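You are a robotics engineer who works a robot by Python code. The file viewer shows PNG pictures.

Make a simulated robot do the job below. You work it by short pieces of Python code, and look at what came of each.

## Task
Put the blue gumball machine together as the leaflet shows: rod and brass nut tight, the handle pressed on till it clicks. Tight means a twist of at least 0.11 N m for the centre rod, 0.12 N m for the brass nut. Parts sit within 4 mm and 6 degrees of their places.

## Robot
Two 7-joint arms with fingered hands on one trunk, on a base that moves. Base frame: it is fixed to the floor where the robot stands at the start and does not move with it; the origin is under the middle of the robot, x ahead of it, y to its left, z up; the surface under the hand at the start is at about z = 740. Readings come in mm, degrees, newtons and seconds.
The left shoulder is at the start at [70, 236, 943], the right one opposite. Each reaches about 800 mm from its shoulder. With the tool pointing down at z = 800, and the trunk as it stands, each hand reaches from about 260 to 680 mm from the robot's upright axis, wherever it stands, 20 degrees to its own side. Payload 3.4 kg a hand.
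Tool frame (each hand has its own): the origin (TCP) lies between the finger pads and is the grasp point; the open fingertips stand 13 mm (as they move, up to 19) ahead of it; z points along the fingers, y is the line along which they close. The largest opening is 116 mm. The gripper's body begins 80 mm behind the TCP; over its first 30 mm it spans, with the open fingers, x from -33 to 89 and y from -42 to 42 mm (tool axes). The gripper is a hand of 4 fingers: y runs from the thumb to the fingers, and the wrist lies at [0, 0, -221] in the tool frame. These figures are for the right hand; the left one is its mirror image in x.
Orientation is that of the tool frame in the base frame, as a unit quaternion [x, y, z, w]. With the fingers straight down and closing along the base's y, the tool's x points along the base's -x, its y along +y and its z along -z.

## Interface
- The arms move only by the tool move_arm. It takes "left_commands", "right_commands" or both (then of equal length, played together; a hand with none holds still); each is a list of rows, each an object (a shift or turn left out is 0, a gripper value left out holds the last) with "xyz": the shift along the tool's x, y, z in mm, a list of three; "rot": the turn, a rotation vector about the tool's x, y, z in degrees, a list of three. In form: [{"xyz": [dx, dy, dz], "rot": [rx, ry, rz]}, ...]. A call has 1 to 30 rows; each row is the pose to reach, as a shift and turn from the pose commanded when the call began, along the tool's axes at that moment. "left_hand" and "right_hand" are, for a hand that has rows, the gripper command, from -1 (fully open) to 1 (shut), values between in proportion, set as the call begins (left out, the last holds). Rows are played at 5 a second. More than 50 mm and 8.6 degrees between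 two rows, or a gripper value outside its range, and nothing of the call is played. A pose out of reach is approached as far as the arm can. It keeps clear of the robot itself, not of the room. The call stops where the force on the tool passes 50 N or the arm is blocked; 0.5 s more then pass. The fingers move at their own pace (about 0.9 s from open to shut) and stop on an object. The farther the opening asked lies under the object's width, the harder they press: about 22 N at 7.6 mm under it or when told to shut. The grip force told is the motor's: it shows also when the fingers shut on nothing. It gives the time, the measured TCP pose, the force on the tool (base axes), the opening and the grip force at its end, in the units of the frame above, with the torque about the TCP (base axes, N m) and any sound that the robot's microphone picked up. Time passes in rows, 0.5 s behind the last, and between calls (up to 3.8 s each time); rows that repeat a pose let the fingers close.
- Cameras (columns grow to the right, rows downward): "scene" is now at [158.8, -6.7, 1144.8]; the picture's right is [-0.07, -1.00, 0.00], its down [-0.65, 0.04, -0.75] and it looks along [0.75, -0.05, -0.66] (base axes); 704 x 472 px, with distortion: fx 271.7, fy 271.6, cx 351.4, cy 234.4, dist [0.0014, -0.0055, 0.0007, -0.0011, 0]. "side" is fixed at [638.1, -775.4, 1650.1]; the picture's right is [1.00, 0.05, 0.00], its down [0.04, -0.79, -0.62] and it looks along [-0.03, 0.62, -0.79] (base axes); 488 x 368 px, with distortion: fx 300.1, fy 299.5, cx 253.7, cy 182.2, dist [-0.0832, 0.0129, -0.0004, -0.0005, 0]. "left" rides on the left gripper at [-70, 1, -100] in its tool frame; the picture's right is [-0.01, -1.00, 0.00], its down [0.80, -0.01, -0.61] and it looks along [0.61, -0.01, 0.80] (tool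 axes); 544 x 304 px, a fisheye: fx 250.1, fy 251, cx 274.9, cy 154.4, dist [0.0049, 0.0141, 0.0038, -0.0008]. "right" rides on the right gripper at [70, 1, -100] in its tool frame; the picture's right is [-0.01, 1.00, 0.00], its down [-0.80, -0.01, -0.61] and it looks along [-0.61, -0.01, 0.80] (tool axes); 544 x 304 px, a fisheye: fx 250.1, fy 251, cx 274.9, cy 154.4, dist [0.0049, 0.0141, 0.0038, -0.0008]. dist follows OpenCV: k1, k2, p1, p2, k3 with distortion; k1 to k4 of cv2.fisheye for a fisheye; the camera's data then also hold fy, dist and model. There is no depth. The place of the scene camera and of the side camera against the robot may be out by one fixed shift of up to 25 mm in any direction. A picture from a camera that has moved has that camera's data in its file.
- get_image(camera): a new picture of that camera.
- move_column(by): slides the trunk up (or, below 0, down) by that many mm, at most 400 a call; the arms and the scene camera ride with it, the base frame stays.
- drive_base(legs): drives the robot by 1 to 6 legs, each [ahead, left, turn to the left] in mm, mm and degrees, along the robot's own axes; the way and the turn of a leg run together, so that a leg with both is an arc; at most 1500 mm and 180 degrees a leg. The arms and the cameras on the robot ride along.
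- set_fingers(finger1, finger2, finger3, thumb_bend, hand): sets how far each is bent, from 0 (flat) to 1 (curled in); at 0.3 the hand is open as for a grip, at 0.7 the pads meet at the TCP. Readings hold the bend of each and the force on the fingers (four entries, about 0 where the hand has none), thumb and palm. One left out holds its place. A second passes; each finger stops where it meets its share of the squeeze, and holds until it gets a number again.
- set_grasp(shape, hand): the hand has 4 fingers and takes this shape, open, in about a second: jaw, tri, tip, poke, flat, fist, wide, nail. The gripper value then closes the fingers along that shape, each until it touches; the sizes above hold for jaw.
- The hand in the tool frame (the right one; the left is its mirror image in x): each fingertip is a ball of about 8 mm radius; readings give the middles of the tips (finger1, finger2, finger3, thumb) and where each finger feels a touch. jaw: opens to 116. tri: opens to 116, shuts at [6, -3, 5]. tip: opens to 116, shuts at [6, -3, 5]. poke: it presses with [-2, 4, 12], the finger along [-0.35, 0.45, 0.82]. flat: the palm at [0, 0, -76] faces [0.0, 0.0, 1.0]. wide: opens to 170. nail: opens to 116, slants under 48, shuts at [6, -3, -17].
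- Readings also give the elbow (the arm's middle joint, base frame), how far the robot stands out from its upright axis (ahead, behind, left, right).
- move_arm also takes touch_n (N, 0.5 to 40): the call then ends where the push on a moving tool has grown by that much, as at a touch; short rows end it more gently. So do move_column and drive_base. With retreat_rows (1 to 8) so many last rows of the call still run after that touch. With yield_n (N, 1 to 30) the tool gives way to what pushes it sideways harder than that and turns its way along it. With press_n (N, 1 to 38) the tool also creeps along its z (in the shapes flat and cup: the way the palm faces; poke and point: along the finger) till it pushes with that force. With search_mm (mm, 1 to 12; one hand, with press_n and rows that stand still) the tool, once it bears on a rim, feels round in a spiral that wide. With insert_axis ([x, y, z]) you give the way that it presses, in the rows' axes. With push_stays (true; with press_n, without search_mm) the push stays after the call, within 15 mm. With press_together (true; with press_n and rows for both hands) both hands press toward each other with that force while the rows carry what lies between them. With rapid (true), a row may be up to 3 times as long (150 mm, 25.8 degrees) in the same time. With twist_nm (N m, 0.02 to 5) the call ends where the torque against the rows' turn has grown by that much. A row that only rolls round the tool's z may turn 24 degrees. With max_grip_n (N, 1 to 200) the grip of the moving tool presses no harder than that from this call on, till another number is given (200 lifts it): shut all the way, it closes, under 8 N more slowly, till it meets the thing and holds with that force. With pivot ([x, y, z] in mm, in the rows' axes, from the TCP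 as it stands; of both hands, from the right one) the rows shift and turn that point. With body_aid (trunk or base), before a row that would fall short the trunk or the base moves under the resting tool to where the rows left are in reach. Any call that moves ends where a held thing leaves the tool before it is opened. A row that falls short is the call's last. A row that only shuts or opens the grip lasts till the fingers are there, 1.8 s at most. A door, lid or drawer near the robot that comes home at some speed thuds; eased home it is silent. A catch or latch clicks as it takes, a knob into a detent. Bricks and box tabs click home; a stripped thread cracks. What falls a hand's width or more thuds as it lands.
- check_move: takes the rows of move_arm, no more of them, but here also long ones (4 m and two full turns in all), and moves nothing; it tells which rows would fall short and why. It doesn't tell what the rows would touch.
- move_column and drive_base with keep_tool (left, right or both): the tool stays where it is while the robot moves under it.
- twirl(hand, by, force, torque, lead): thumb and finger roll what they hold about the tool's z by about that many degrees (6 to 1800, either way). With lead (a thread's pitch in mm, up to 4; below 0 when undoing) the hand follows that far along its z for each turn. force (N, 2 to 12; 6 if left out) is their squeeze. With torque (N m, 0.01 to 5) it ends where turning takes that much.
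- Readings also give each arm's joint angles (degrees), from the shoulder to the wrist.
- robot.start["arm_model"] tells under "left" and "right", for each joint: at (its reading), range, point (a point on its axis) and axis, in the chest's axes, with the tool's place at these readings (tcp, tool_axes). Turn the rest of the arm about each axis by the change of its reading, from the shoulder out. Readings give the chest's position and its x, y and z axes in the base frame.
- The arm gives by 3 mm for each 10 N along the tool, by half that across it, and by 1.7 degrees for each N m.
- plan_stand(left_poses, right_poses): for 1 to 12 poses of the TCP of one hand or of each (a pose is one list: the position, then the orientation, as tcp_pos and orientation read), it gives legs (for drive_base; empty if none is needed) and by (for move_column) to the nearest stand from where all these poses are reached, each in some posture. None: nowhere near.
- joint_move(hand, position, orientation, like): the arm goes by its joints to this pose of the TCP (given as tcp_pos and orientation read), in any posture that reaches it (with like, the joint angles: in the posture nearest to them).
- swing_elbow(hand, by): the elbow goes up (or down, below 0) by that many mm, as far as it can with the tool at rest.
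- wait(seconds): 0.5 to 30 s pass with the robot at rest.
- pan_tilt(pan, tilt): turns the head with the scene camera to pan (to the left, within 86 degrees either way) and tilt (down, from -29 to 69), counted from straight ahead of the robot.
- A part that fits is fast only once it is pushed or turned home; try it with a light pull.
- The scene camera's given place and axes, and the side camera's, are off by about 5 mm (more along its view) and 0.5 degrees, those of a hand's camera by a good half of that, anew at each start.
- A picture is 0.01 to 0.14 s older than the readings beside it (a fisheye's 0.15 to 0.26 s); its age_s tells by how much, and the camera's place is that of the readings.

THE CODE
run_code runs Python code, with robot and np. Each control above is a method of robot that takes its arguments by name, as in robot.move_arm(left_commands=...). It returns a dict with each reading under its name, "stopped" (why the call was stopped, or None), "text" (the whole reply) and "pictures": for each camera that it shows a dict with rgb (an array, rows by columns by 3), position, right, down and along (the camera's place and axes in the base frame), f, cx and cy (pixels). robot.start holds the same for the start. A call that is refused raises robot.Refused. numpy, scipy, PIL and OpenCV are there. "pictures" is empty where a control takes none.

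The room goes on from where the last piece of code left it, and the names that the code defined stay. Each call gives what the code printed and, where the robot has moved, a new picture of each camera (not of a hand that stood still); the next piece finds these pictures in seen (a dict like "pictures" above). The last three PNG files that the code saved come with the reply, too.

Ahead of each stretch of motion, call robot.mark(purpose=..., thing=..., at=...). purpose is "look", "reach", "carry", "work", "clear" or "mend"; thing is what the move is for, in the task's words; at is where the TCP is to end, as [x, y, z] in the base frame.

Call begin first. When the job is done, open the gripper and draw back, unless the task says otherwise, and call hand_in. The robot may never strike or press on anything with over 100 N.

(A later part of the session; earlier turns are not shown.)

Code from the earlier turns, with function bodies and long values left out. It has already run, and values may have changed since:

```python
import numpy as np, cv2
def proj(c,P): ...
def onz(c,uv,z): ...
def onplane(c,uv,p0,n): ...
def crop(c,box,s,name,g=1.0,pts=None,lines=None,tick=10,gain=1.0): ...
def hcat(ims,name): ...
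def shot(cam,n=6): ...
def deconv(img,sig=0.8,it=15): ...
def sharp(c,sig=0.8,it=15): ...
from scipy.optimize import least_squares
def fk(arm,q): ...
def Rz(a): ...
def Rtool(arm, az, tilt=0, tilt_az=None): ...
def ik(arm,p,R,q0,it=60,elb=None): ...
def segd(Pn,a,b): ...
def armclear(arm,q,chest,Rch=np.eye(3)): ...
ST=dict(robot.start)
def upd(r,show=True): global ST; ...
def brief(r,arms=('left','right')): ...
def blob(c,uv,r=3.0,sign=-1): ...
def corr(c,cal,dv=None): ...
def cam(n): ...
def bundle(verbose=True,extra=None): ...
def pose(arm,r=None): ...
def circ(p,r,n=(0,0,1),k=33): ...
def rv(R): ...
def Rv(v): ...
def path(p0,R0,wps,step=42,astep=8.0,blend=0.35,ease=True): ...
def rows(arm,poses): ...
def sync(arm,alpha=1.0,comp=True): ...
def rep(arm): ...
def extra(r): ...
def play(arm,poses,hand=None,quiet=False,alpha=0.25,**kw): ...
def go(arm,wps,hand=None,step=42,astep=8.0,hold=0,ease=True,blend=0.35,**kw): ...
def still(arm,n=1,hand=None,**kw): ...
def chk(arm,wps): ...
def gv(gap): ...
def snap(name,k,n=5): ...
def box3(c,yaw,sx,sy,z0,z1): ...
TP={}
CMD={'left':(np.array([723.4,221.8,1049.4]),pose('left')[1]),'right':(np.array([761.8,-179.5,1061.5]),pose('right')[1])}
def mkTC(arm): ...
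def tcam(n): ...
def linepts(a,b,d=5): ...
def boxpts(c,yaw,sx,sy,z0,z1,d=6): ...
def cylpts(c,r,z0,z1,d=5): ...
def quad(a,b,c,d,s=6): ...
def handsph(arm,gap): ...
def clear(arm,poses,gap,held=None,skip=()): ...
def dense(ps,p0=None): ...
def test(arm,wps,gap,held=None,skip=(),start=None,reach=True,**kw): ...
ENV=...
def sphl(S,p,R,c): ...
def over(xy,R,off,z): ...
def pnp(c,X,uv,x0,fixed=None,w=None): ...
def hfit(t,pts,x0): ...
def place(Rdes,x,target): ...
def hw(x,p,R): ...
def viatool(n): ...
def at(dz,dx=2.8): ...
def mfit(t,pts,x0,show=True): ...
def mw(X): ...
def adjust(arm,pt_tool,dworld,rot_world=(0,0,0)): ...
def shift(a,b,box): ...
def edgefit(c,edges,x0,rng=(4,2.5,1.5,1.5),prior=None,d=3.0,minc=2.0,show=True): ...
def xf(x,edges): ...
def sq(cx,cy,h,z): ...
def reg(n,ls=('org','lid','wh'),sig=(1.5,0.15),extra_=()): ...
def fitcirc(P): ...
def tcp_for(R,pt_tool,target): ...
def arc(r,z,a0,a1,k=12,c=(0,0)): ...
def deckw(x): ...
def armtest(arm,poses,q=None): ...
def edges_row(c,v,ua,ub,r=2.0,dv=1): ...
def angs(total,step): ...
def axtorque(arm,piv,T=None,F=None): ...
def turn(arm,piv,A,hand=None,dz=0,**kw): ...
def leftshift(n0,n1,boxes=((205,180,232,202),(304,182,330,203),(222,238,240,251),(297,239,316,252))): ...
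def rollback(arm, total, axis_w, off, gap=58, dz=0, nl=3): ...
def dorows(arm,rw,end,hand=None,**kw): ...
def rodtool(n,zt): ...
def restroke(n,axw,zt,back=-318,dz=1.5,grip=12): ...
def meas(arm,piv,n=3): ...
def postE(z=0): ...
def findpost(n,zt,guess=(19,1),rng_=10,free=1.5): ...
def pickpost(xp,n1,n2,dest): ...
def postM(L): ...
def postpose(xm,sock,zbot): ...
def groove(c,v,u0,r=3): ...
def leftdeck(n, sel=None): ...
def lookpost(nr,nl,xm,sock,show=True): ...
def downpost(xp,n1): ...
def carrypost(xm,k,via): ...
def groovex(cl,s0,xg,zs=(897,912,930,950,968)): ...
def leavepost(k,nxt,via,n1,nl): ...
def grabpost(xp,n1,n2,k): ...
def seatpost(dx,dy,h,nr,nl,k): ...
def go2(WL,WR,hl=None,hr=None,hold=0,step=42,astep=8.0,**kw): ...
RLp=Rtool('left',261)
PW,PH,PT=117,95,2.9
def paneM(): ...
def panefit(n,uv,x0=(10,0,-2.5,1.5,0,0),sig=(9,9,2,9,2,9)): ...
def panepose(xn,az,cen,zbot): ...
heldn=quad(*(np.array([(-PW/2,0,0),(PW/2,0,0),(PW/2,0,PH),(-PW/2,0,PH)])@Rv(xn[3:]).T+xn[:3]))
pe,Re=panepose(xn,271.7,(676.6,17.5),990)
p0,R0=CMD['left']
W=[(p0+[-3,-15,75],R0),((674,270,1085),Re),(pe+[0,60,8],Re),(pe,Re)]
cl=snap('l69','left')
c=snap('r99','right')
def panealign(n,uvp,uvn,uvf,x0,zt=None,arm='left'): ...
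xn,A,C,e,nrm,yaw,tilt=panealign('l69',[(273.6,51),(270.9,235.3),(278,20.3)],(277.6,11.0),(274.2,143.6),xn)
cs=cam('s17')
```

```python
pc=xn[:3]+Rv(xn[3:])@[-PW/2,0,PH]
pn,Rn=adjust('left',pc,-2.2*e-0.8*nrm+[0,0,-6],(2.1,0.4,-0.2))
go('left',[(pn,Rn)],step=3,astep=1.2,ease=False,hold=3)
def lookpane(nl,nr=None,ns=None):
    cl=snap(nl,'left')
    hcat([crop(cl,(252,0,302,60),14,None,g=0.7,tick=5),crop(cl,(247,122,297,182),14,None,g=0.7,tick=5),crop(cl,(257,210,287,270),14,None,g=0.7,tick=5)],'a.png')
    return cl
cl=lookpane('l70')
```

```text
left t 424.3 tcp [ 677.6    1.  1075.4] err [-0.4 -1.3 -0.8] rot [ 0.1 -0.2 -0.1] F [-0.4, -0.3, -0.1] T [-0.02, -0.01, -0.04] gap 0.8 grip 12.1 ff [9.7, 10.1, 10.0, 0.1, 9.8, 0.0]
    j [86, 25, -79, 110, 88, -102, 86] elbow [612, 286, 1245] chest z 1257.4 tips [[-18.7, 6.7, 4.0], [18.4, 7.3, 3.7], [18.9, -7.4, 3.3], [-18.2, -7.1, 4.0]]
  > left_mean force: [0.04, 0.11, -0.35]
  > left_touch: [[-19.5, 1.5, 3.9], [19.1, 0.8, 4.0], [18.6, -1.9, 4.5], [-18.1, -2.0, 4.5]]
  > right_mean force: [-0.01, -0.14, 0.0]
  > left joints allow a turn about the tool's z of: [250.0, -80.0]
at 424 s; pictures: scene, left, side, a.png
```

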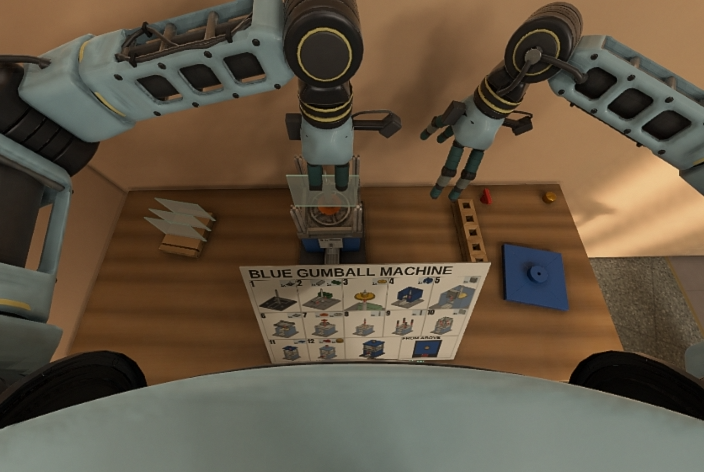

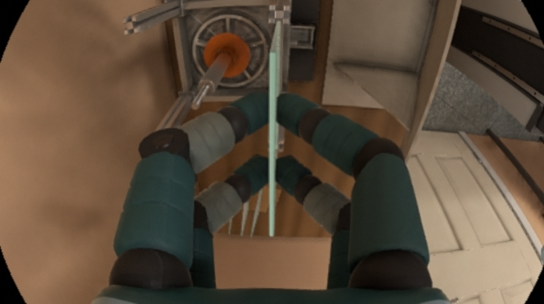

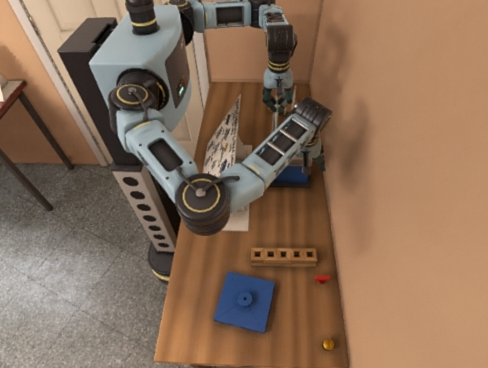

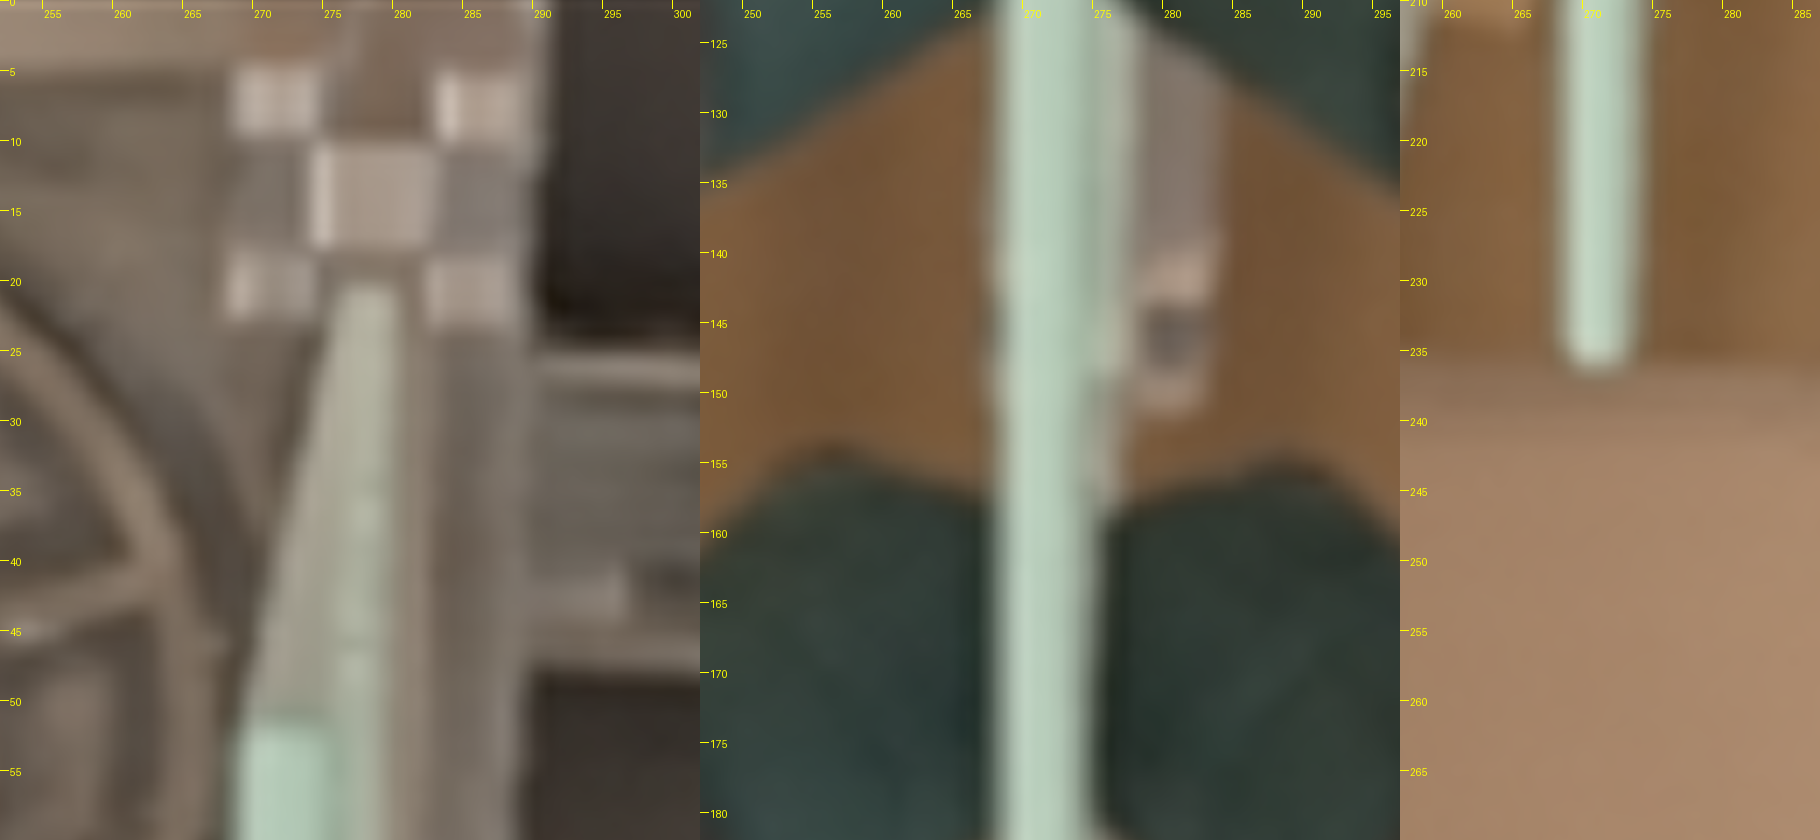

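```python
def seq(arm,pt,steps):
    p0,R0=CMD[arm];pb=p0+R0@np.array(pt,float);R=R0;out=[]
    for d,rot,n in steps:
        for i in range(n):
            pb=pb+np.array(d,float)/n;R=Rv(np.array(rot,float)/n)@R;out.append((pb-R@np.array(pt,float),R))
    return out
Z=np.array([0,0,1.])
ps=seq('left',pc,[(-5.5*Z+0.3*nrm,(0,0,0),2),(-2.6*e,(0,0,0),2),(-4*Z,(-2.1,0,0),3),(0.5*e-12*Z,(0,0,0),3)])
r=play('left',ps,touch_n=3)
cl=lookpane('l71');c=snap('r100','right');cs=snap('s18','scene')
hcat([crop(c,(282,160,372,275),8,None,g=0.7),crop(cs,(275,150,385,240),8,None,g=0.7)],'b.png')
```

```text
left t 426.7 tcp [ 677.4    2.7 1053.7] err [-0.3 -0.6  0.9] rot [ 0.1 -0.1 -0. ] F [0.1, 1.4, -0.4] T [0.0, 0.01, 0.04] gap 0.8 grip 12.0 ff [10.0, 10.3, 10.0, 0.0, 10.0, 0.0]
    j [83, 27, -80, 112, 85, -99, 85] elbow [609, 295, 1237] chest z 1257.4 tips [[-18.8, 6.4, 3.7], [18.4, 7.3, 3.7], [18.9, -7.4, 3.3], [-18.2, -7.1, 4.0]]
  > left_touch: [[-19.0, 1.2, 4.1], [19.1, 0.9, 4.7], [19.2, -1.5, 4.4], [-18.7, -2.4, 4.5]]
  > left joints allow a turn about the tool's z of: [250.0, -90.0]
at 427 s; pictures: scene, left, side, a.png, b.png
```

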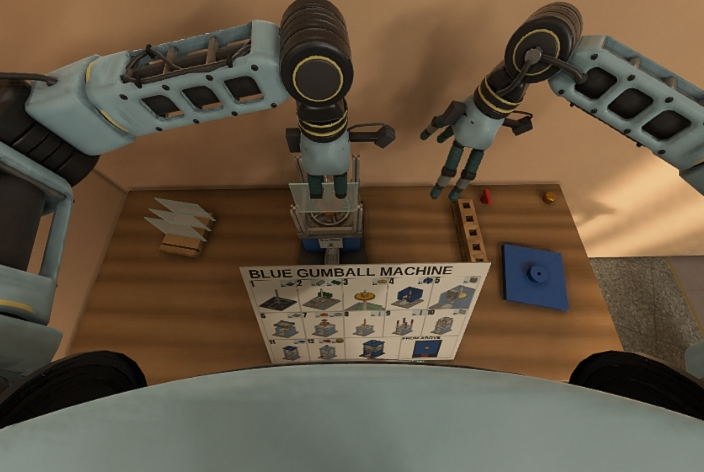

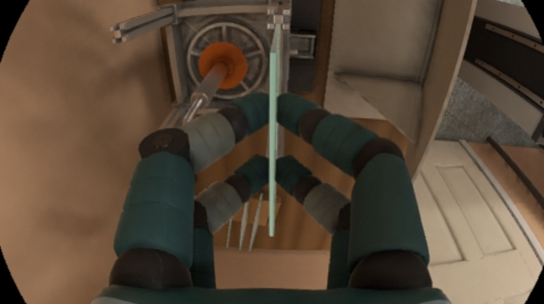

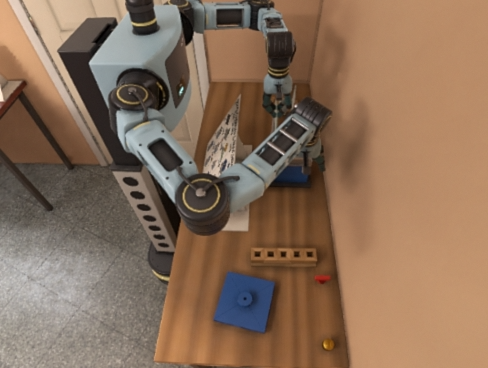

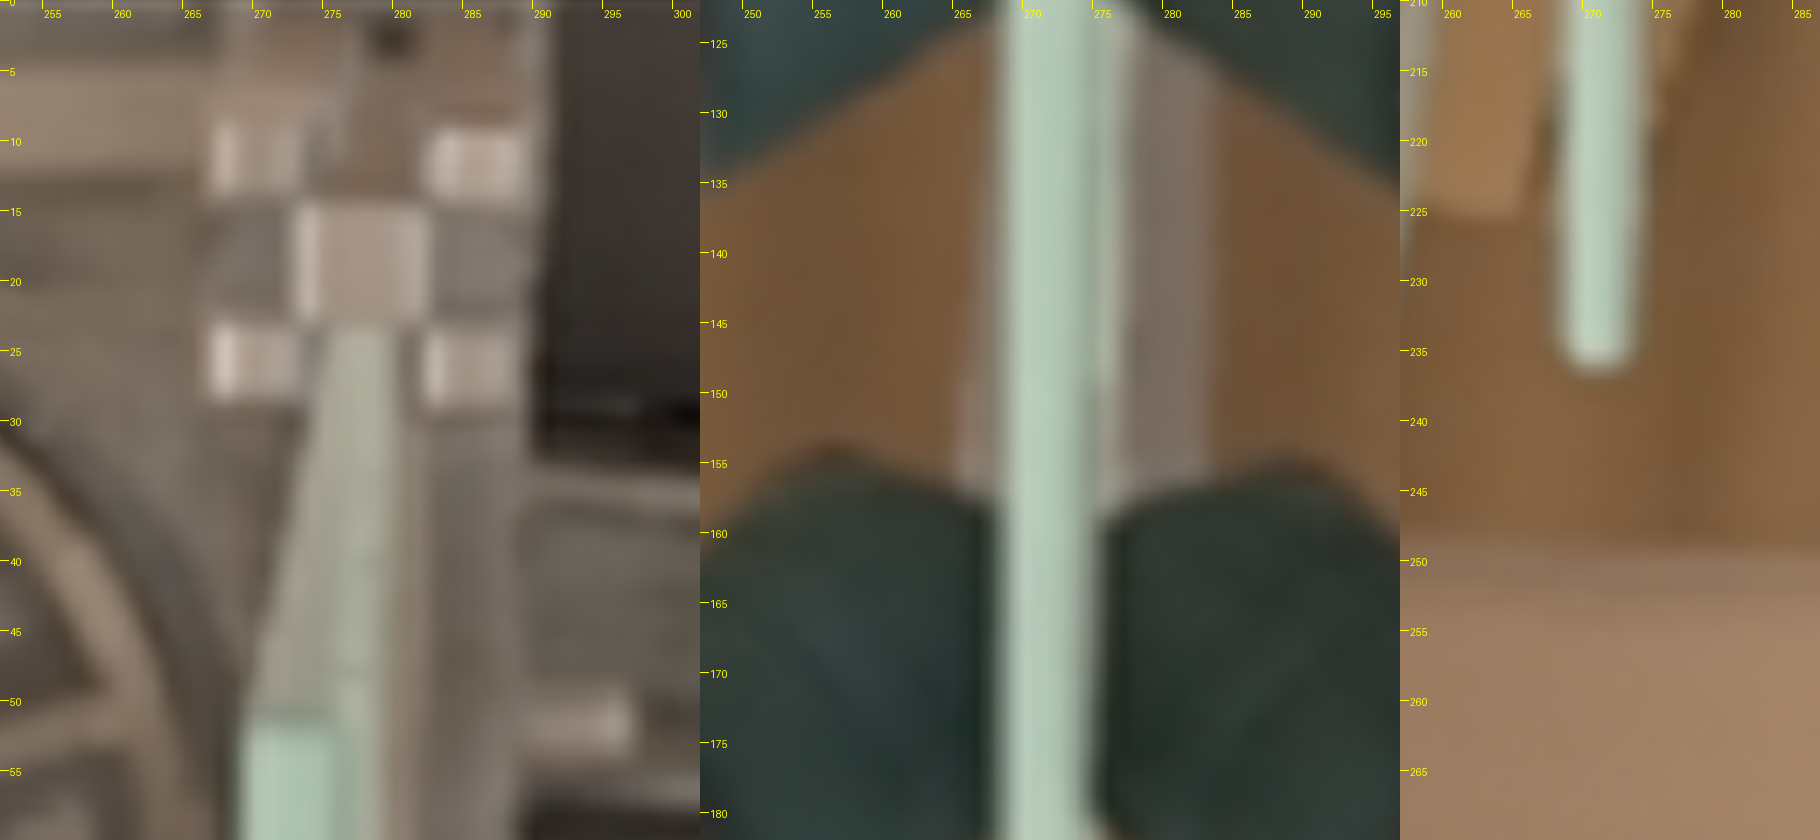

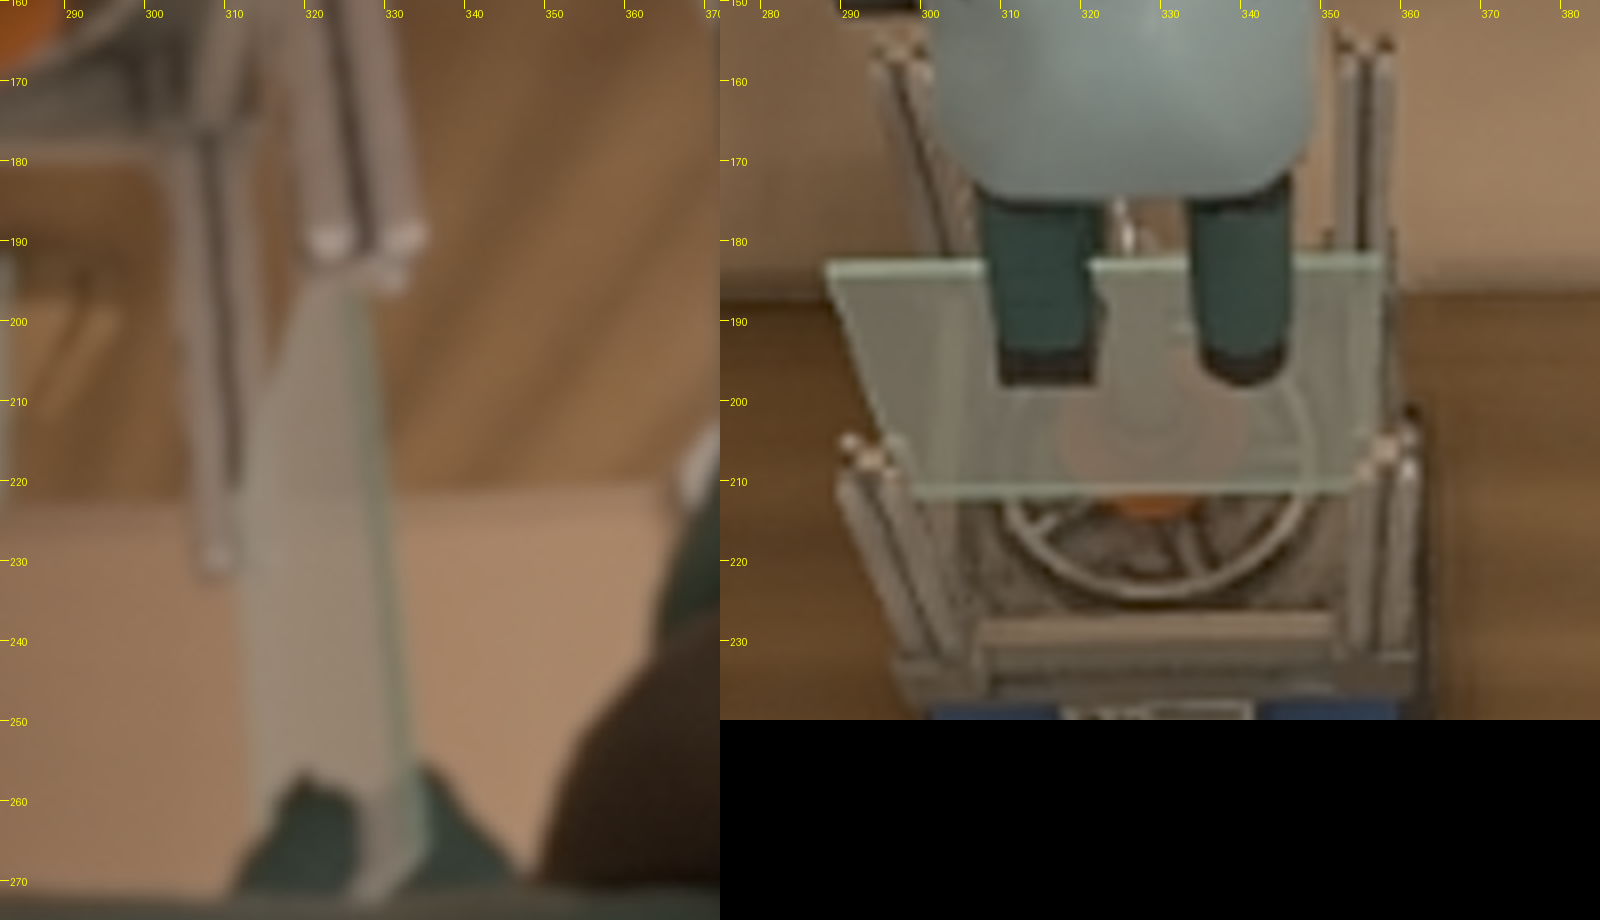

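```python
ps=seq('left',pc,[(1.2*e-10*Z,(0,0,0),2),(-76*Z,(0,0,0),16)])
r=play('left',ps,touch_n=4)
p,R=pose('left');print('bottom',(p+R@pc).round(1))
c=snap('r101','right');cs=snap('s19','scene');cl=snap('l72','left')
hcat([crop(c,(202,100,372,275),5,None,g=0.7),crop(cs,(275,150,385,250),8,None,g=0.7)],'b.png')
```

```text
left t 431.1 tcp [677.9   4.7 972.9] err [0.3 0.4 5.9] rot [ 0.1 -0.1 -0. ] F [0.7, 0.4, 0.5] T [0.02, 0.02, 0.01] gap 0.9 grip 12.1 ff [10.9, 10.8, 10.9, 0.1, 10.8, 0.0]
    j [76, 28, -88, 110, 75, -91, 84] elbow [599, 301, 1203] chest z 1258.5 tips [[-18.8, 6.4, 3.7], [18.7, 5.9, 3.9], [18.9, -7.4, 3.3], [-18.2, -7.1, 4.0]]
STOPPED: stopped in row 18 (left hand): the force on the tool changed by as much as was asked; the commanded pose now lies on the row's line, as far along as the tool got
  > left_touch: [[-19.0, 0.8, 3.9], [19.5, 1.0, 4.0], [18.4, -1.7, 4.4], [-18.5, -1.8, 3.7]]
  > left joints allow a turn about the tool's z of: [250.0, -90.0]
bottom [679.5 -43.4 880.7]
at 431 s; pictures: scene, left, side, b.png
```

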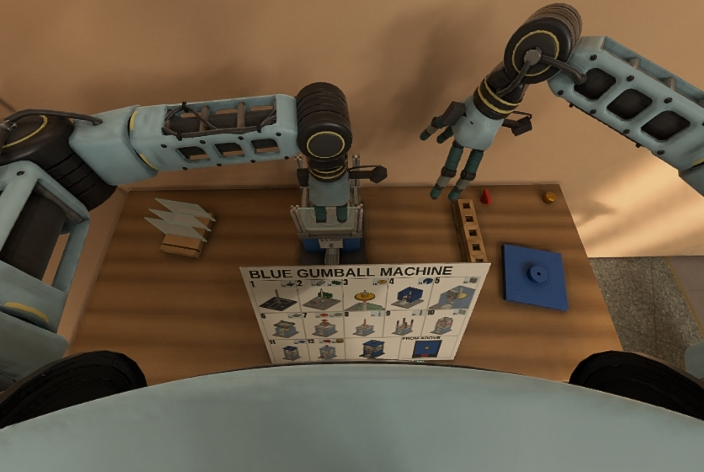

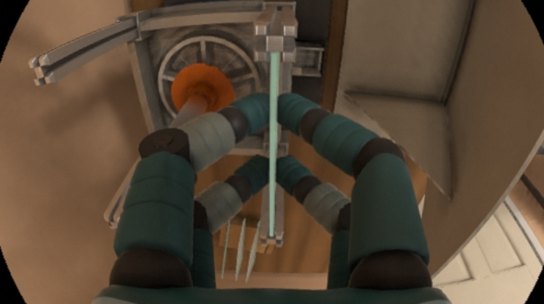

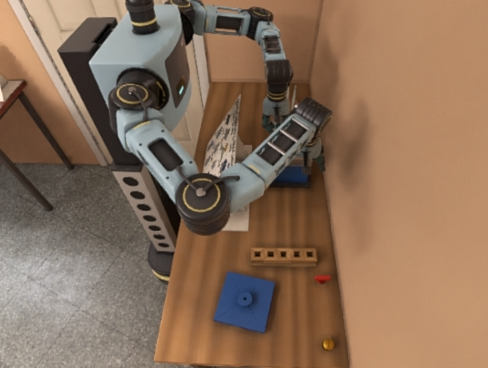

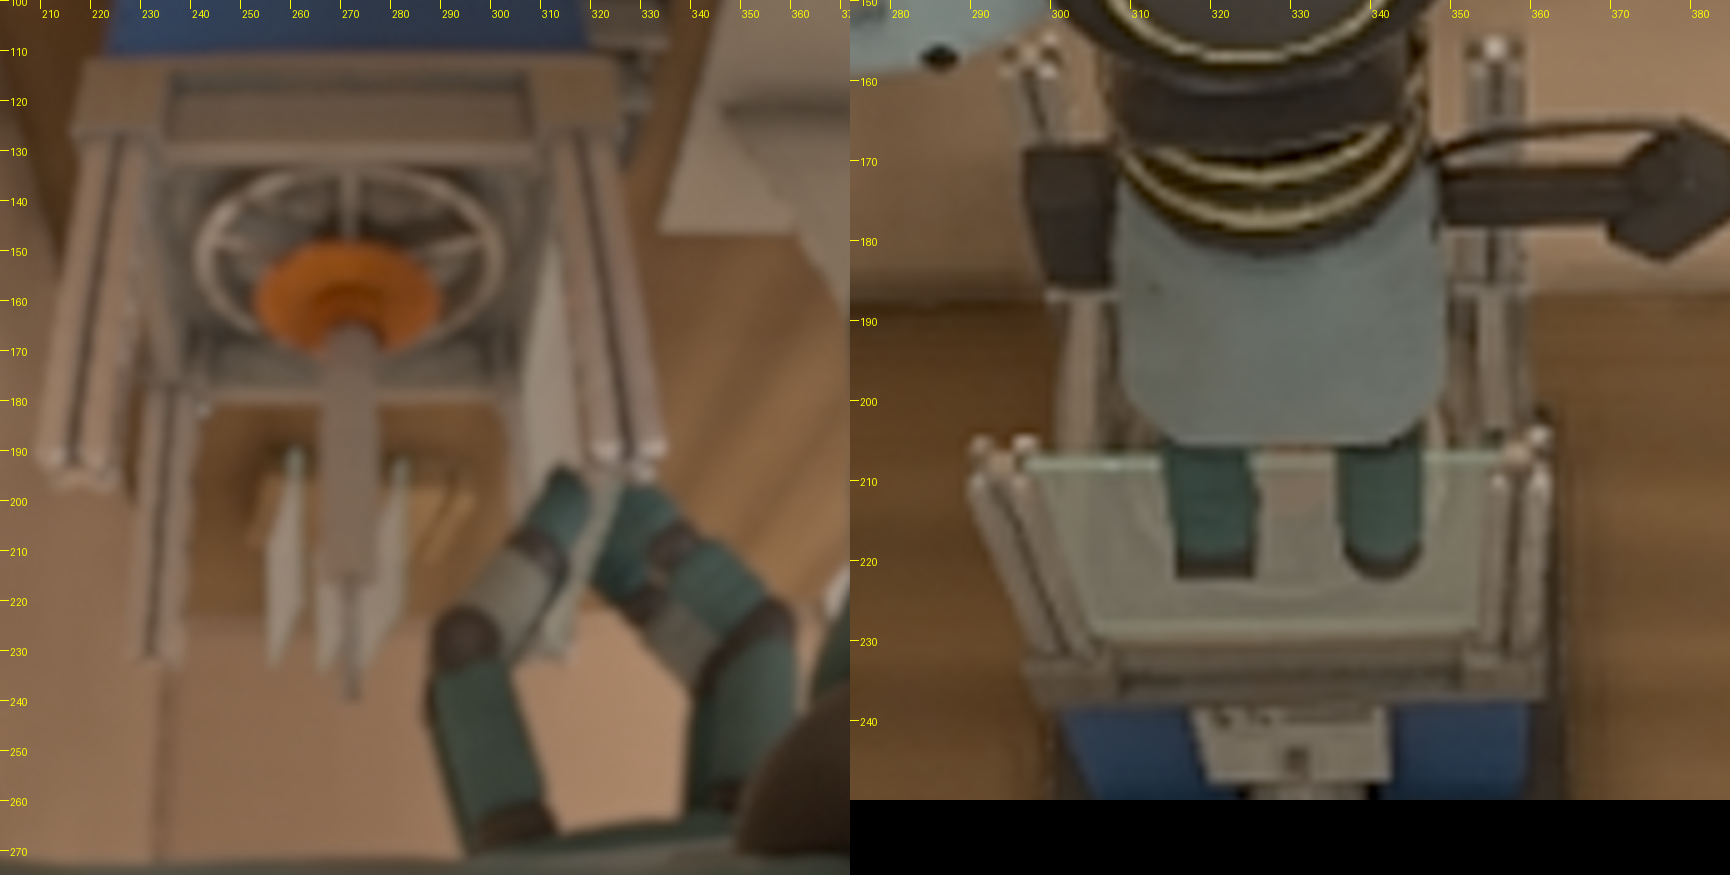

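```python
ENV['mp0']=boxpts((676.6,16.5),1.7,3,117,880,976,4)
PANES=[None,(713.2,422.2),(739,418.2),(770,414.3)]
def leavepane(nxt,via,nl):
    p0,R0=CMD['left']
    robot.mark(purpose="clear", thing="pane", at=[float(p0[0]),float(p0[1]),1010.0])
    still('left',2,hand=gv(14),quiet=True)
    assert max(ST['left_finger forces'])<1,ST['left_finger forces']
    go('left',[(p0+[0,0,30],R0)],step=18,ease=False,quiet=True)
    if nxt is None:return
    pa=over(PANES[nxt],RLp,(10,0),875)
    W=list(via)+[(pa+[0,-45,45],RLp),(pa,RLp)]
    test('left',W,14,reach=False)
    robot.mark(purpose="reach", thing="pane", at=[float(pa[0]),float(pa[1]),840.0])
    go('left',W,hold=3)
    cl=snap(nl,'left');crop(cl,(172,0,352,220),5,'a.png',g=0.7)
leavepane(1,[((678,110,1015),Rtool('left',270))],'l73')
c=snap('r102','right');crop(c,(192,100,352,260),6,'b.png',g=0.7)
```

```text
> left_mean force: [0.09, 0.29, 0.74]
  > right_mean force: [-0.48, 0.1, 0.27]
  > left joints allow a turn about the tool's z of: [250.0, -90.0]
  > left joints allow a turn about the tool's z of: [250.0, -90.0]
clearance 27 rows {'spindle': (16, 3, [-19.0, 35.0, -15.0]), 'sp1': (18, 3, [19.0, -15.0, 5.0]), 'pane1': (24, 26, [19.0, 15.0, 5.0]), 'pane2': (23, 26, [19.0, 15.0, 5.0]), 'sp3': (22, 0, [-19.0, -15.0, 5.0]), 'mp0': (16, 0, [-19.0, -15.0, 5.0])}
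shoulder-wrist 336 450
left t 437.3 tcp [710.7 412.5 873.7] err [-0.9  0.2 -1.3] rot [-0.3 -0.1 -0.1] F [-0.5, -0.5, -0.8] T [-0.01, -0.01, -0.03] gap 14.8 grip 0.1 ff [0.0, 0.1, 0.0, 0.0, 0.1, 0.0]
    j [66, 77, -90, 90, 84, -66, 6] elbow [436, 458, 1221] chest z 1258.4 tips [[-18.9, 14.7, 4.3], [19.2, 15.3, 4.7], [19.1, -15.2, 5.8], [-17.6, -14.0, 3.7]]
  > left_mean force: [0.05, -0.14, 0.0]
  > right_mean force: [0.13, 0.05, -0.3]
  > left joints allow a turn about the tool's z of: [170.0, -160.0]
at 437 s; pictures: scene, left, side, a.png, b.png
```

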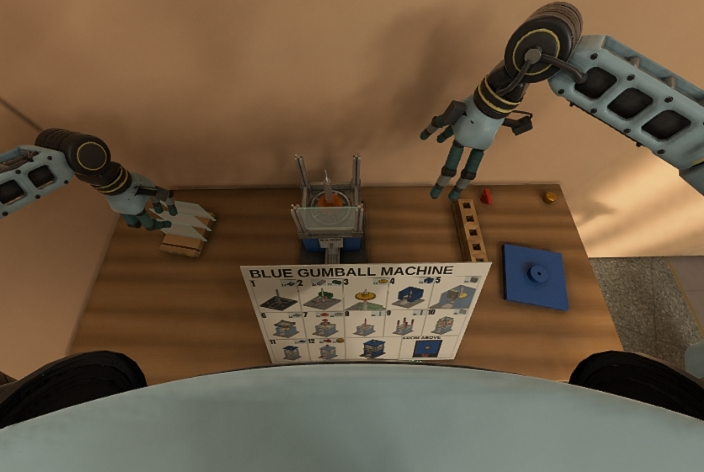

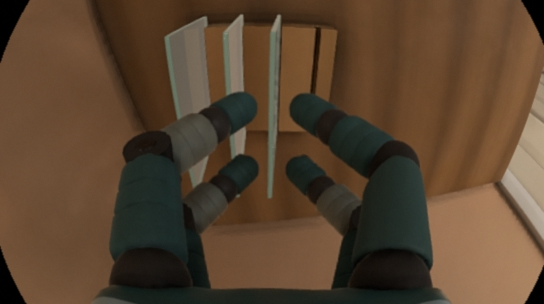

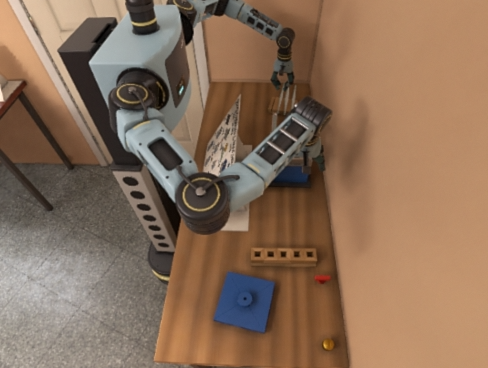

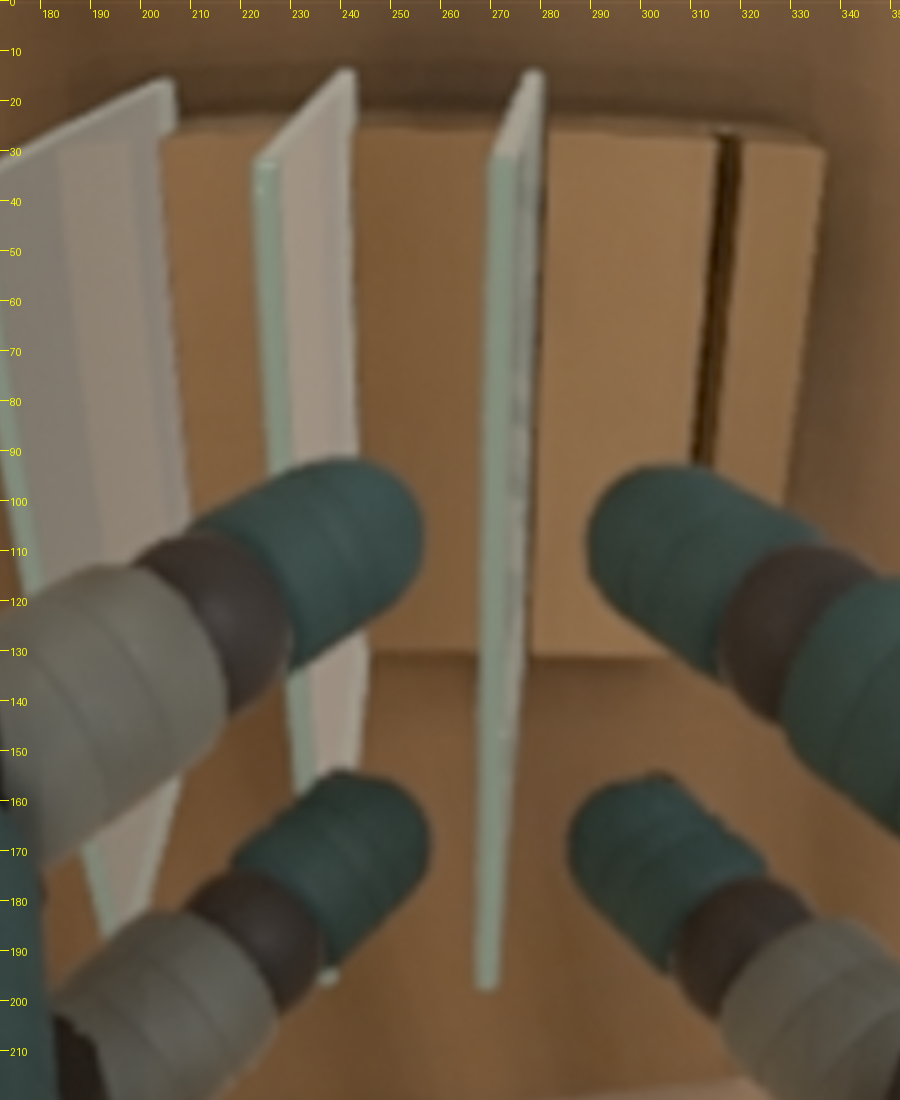

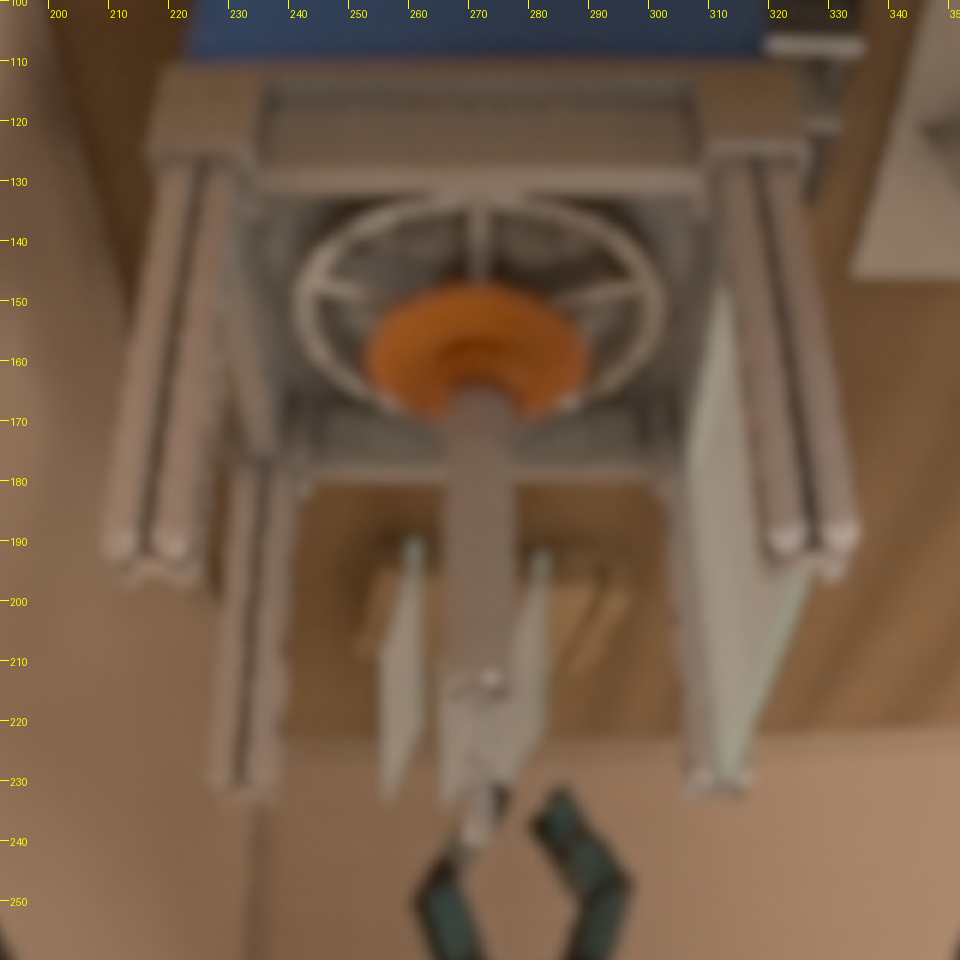

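```python
xr=panefit('l73',[(272.5,31),(269.3,197.7),(278.6,14)],(9,0,32,2,0,0.6),sig=(9,9,3,9,.7,9))
print(onz(tcam('l73'),np.array([[225,32]]),xr[2]))
def grabpane(xr,yoff,n1,n2,dest,gap=9):
    p0,R0=CMD['left']
    pn=p0+R0@np.array([xr[0]-10,xr[1]-0.2+yoff,xr[2]+2.5]);Rn=R0@Rv([0,0,xr[5]-0.3])
    go('left',[(pn+[0,0,14],Rn)],step=14,hand=gv(gap),ease=False,quiet=True)
    r=go('left',[(pn,Rn)],step=5,ease=False,touch_n=2.5)
    snap(n1,'left')
    if r['stopped']:
        crop(cam(n1),(172,0,352,260),4,'a.png',g=0.7);return False
    still('left',4,hand=1.0,max_grip_n=12)
    ff=ST['left_finger forces'];assert min(ff[0],ff[1],ff[2],ff[4])>4
    robot.mark(purpose="carry", thing="pane", at=[float(v) for v in dest])
    p0,R0=CMD['left']
    play('left',[(p0+[0,0,d],R0) for d in (3,9,17,27,39)])
    cl=snap(n2,'left')
    hcat([crop(cam(n1),(192,0,312,260),3.3,None,g=0.7),crop(cl,(257,5,292,65),14,None,g=0.7,tick=5),crop(cl,(257,210,287,270),14,None,g=0.7,tick=5)],'a.png')
    return True
print(grabpane(xr,-2.2,'l74','l75',(800,10,973)))
```

```text
pane [ 7.22  1.55 29.47  2.43  0.26  0.75] [ 0.  0.  0. -0. -0. -0.]
[[-51.28  24.56  29.47]]
  > left joints allow a turn about the tool's z of: [170.0, -160.0]
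left t 439.2 tcp [711.  408.9 842.4] err [ 0.9 -0.8 -0.3] rot [-0.2  0.1 -0.2] F [0.2, -0.6, -0.3] T [-0.02, -0.01, 0.03] gap 8.8 grip 0.1 ff [0.0, 0.0, 0.1, 0.1, 0.1, 0.1]
    j [62, 74, -91, 87, 83, -62, 5] elbow [443, 453, 1207] chest z 1258.4 tips [[-19.3, 12.0, 4.9], [19.3, 11.5, 5.5], [18.5, -12.1, 5.0], [-18.5, -13.4, 5.0]]
  > left joints allow a turn about the tool's z of: [170.0, -160.0]
left t 440.5 tcp [711.  408.8 842.4] err [ 0.6 -0.7 -0.2] rot [-0.2  0.  -0.1] F [0.1, 0.1, 0.0] T [0.03, 0.0, 0.01] gap 1.1 grip 11.7 ff [11.3, 11.0, 11.0, 0.1, 11.3, 0.1]
    j [62, 74, -91, 87, 83, -62, 5] elbow [443, 453, 1207] chest z 1258.4 tips [[-18.6, 5.3, 4.4], [19.2, 6.2, 4.4], [18.3, -7.3, 4.0], [-17.3, -6.8, 4.8]]
  > left_mean force: [0.18, 0.18, 0.23]
  > left_touch: [[-18.9, 0.7, 4.3], [19.0, 1.3, 3.3], [18.4, -1.4, 3.6], [-17.0, -1.7, 4.3]]
  > right_mean force: [0.06, -0.13, -0.04]
  > left joints allow a turn about the tool's z of: [170.0, -160.0]
left t 442.0 tcp [711.1 408.4 881.7] err [ 0.6 -0.9  0.1] rot [-0.2 -0.  -0. ] F [-0.2, 0.4, -0.3] T [-0.02, 0.02, 0.03] gap 1.0 grip 11.7 ff [11.1, 11.0, 11.1, 0.1, 10.8, 0.0]
    j [65, 77, -88, 92, 84, -68, 6] elbow [431, 458, 1221] chest z 1258.4 tips [[-18.6, 5.3, 4.4], [19.2, 6.2, 4.4], [18.3, -7.3, 4.0], [-17.3, -6.8, 4.8]]
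  > left_touch: [[-18.6, 0.4, 3.9], [18.2, 0.6, 3.1], [18.9, -2.0, 3.6], [-18.5, -1.9, 4.1]]
  > left joints allow a turn about the tool's z of: [170.0, -160.0]
True
at 442 s; pictures: scene, left, side, a.png
```

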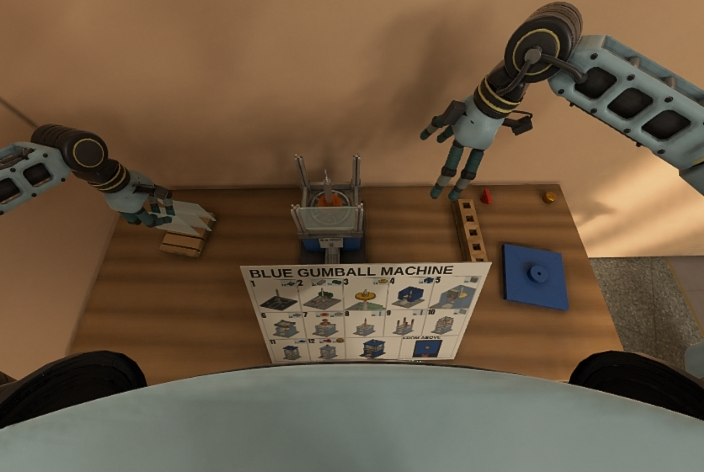

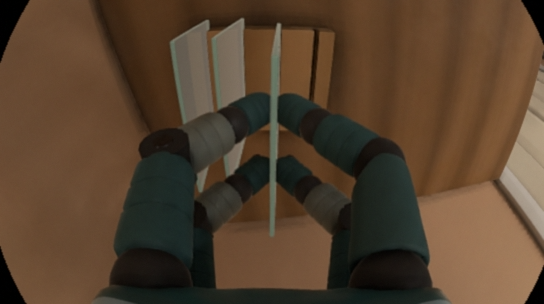

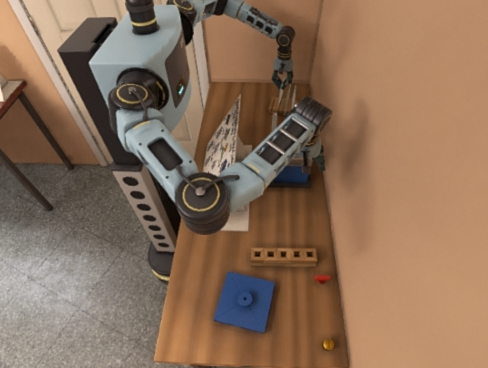

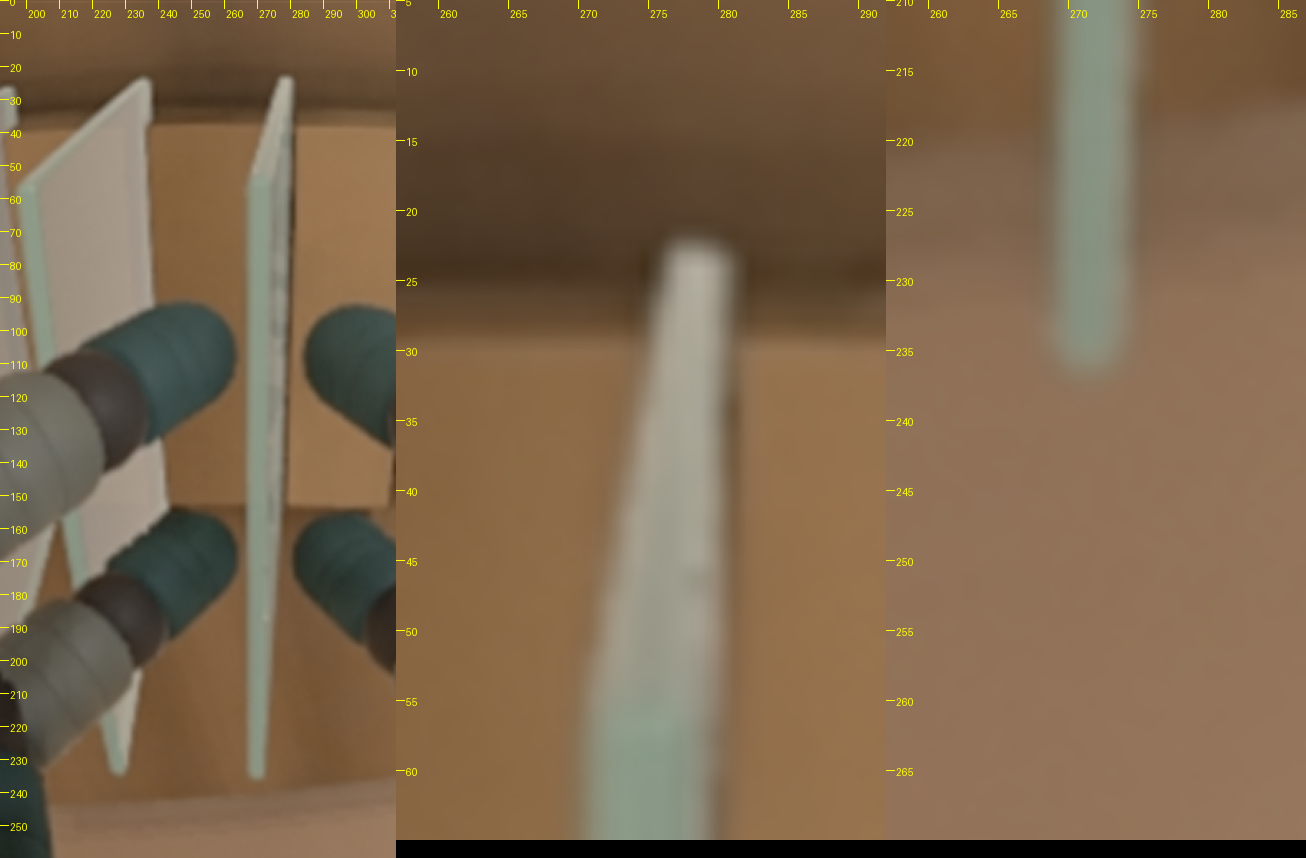

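```python
xn=panefit('l75',[(274.4,55.5),(271.4,236.7),(278.6,22)])
ENV.pop('pane1')
def tippose(xn,az,near,zc=985,along=4.3,tip=2.3):
    # near: centre of the post on the camera side; the pane runs away from the camera
    Rd=Rtool('left',az);e=Rd[:,0];Rd=Rv(np.cross(e,Z)*tip)@Rd
    R=Rd@Rv(xn[3:]).T;pc=xn[:3]+Rv(xn[3:])@[-PW/2,0,PH]
    return np.array([near[0],near[1],zc])+e*along-R@pc,R,pc
def heldpane(xn): return quad(*(np.array([(-PW/2,0,0),(PW/2,0,0),(PW/2,0,PH),(-PW/2,0,PH)])@Rv(xn[3:]).T+xn[:3]))
pe,Re,pc=tippose(xn,271.7,(801.7,-43.0),zc=986)
p0,R0=CMD['left']
W=[(p0+[0,-20,80],R0),((785,270,1092),Re),(pe+[-2,60,10],Re),(pe,Re)]
test('left',W,3,held=heldpane(xn),step=36);print(pe,(heldpane(xn)@Re.T+pe)[:,2].min())
```

```text
pane [11.19 -0.02 -3.43  1.55 -0.43  0.35] [-0. -0.  0. -0. -0.  0.]
clearance 35 rows {'sp0': (13, 34, 'held'), 'sp2': (8, 34, 'held'), 'pane2': (24, 4, 'held')}
shoulder-wrist 410 489
every row is in reach
left 
[ 800.46    4.92 1079.32] 986.0
at 442 s; pictures: scene, side
```

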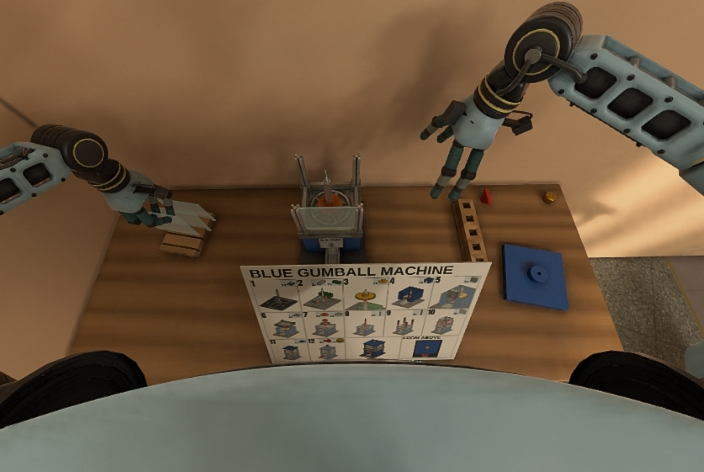

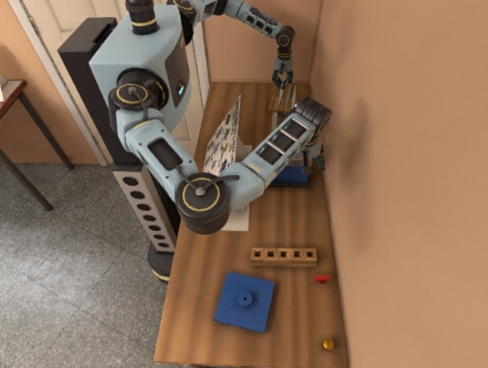

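```python
r=go('left',W,step=36,hold=3)
cl=lookpane('l76')
```

```text
left t 446.7 tcp [ 800.6    4.  1075. ] err [ 0.1 -0.9 -4.3] rot [0.1 0.1 0.1] F [0.7, 0.5, 0.3] T [0.0, 0.0, 0.0] gap 1.0 grip 12.1 ff [10.4, 10.8, 10.8, 0.1, 10.4, 0.0]
    j [88, 16, -80, 78, 84, -100, 63] elbow [621, 243, 1255] chest z 1257.7 tips [[-18.6, 5.3, 4.4], [19.2, 6.2, 4.4], [18.3, -7.3, 4.0], [-17.3, -6.8, 4.8]]
  > left_mean force: [0.16, -0.19, -0.46]
  > left_touch: [[-19.1, 2.2, 4.1], [19.3, 1.4, 4.8], [19.5, -1.9, 4.7], [-17.7, -2.0, 3.5]]
  > right_mean force: [-0.03, 0.03, -0.26]
  > left joints allow a turn about the tool's z of: [230.0, -110.0]
at 447 s; pictures: scene, left, side, a.png
```

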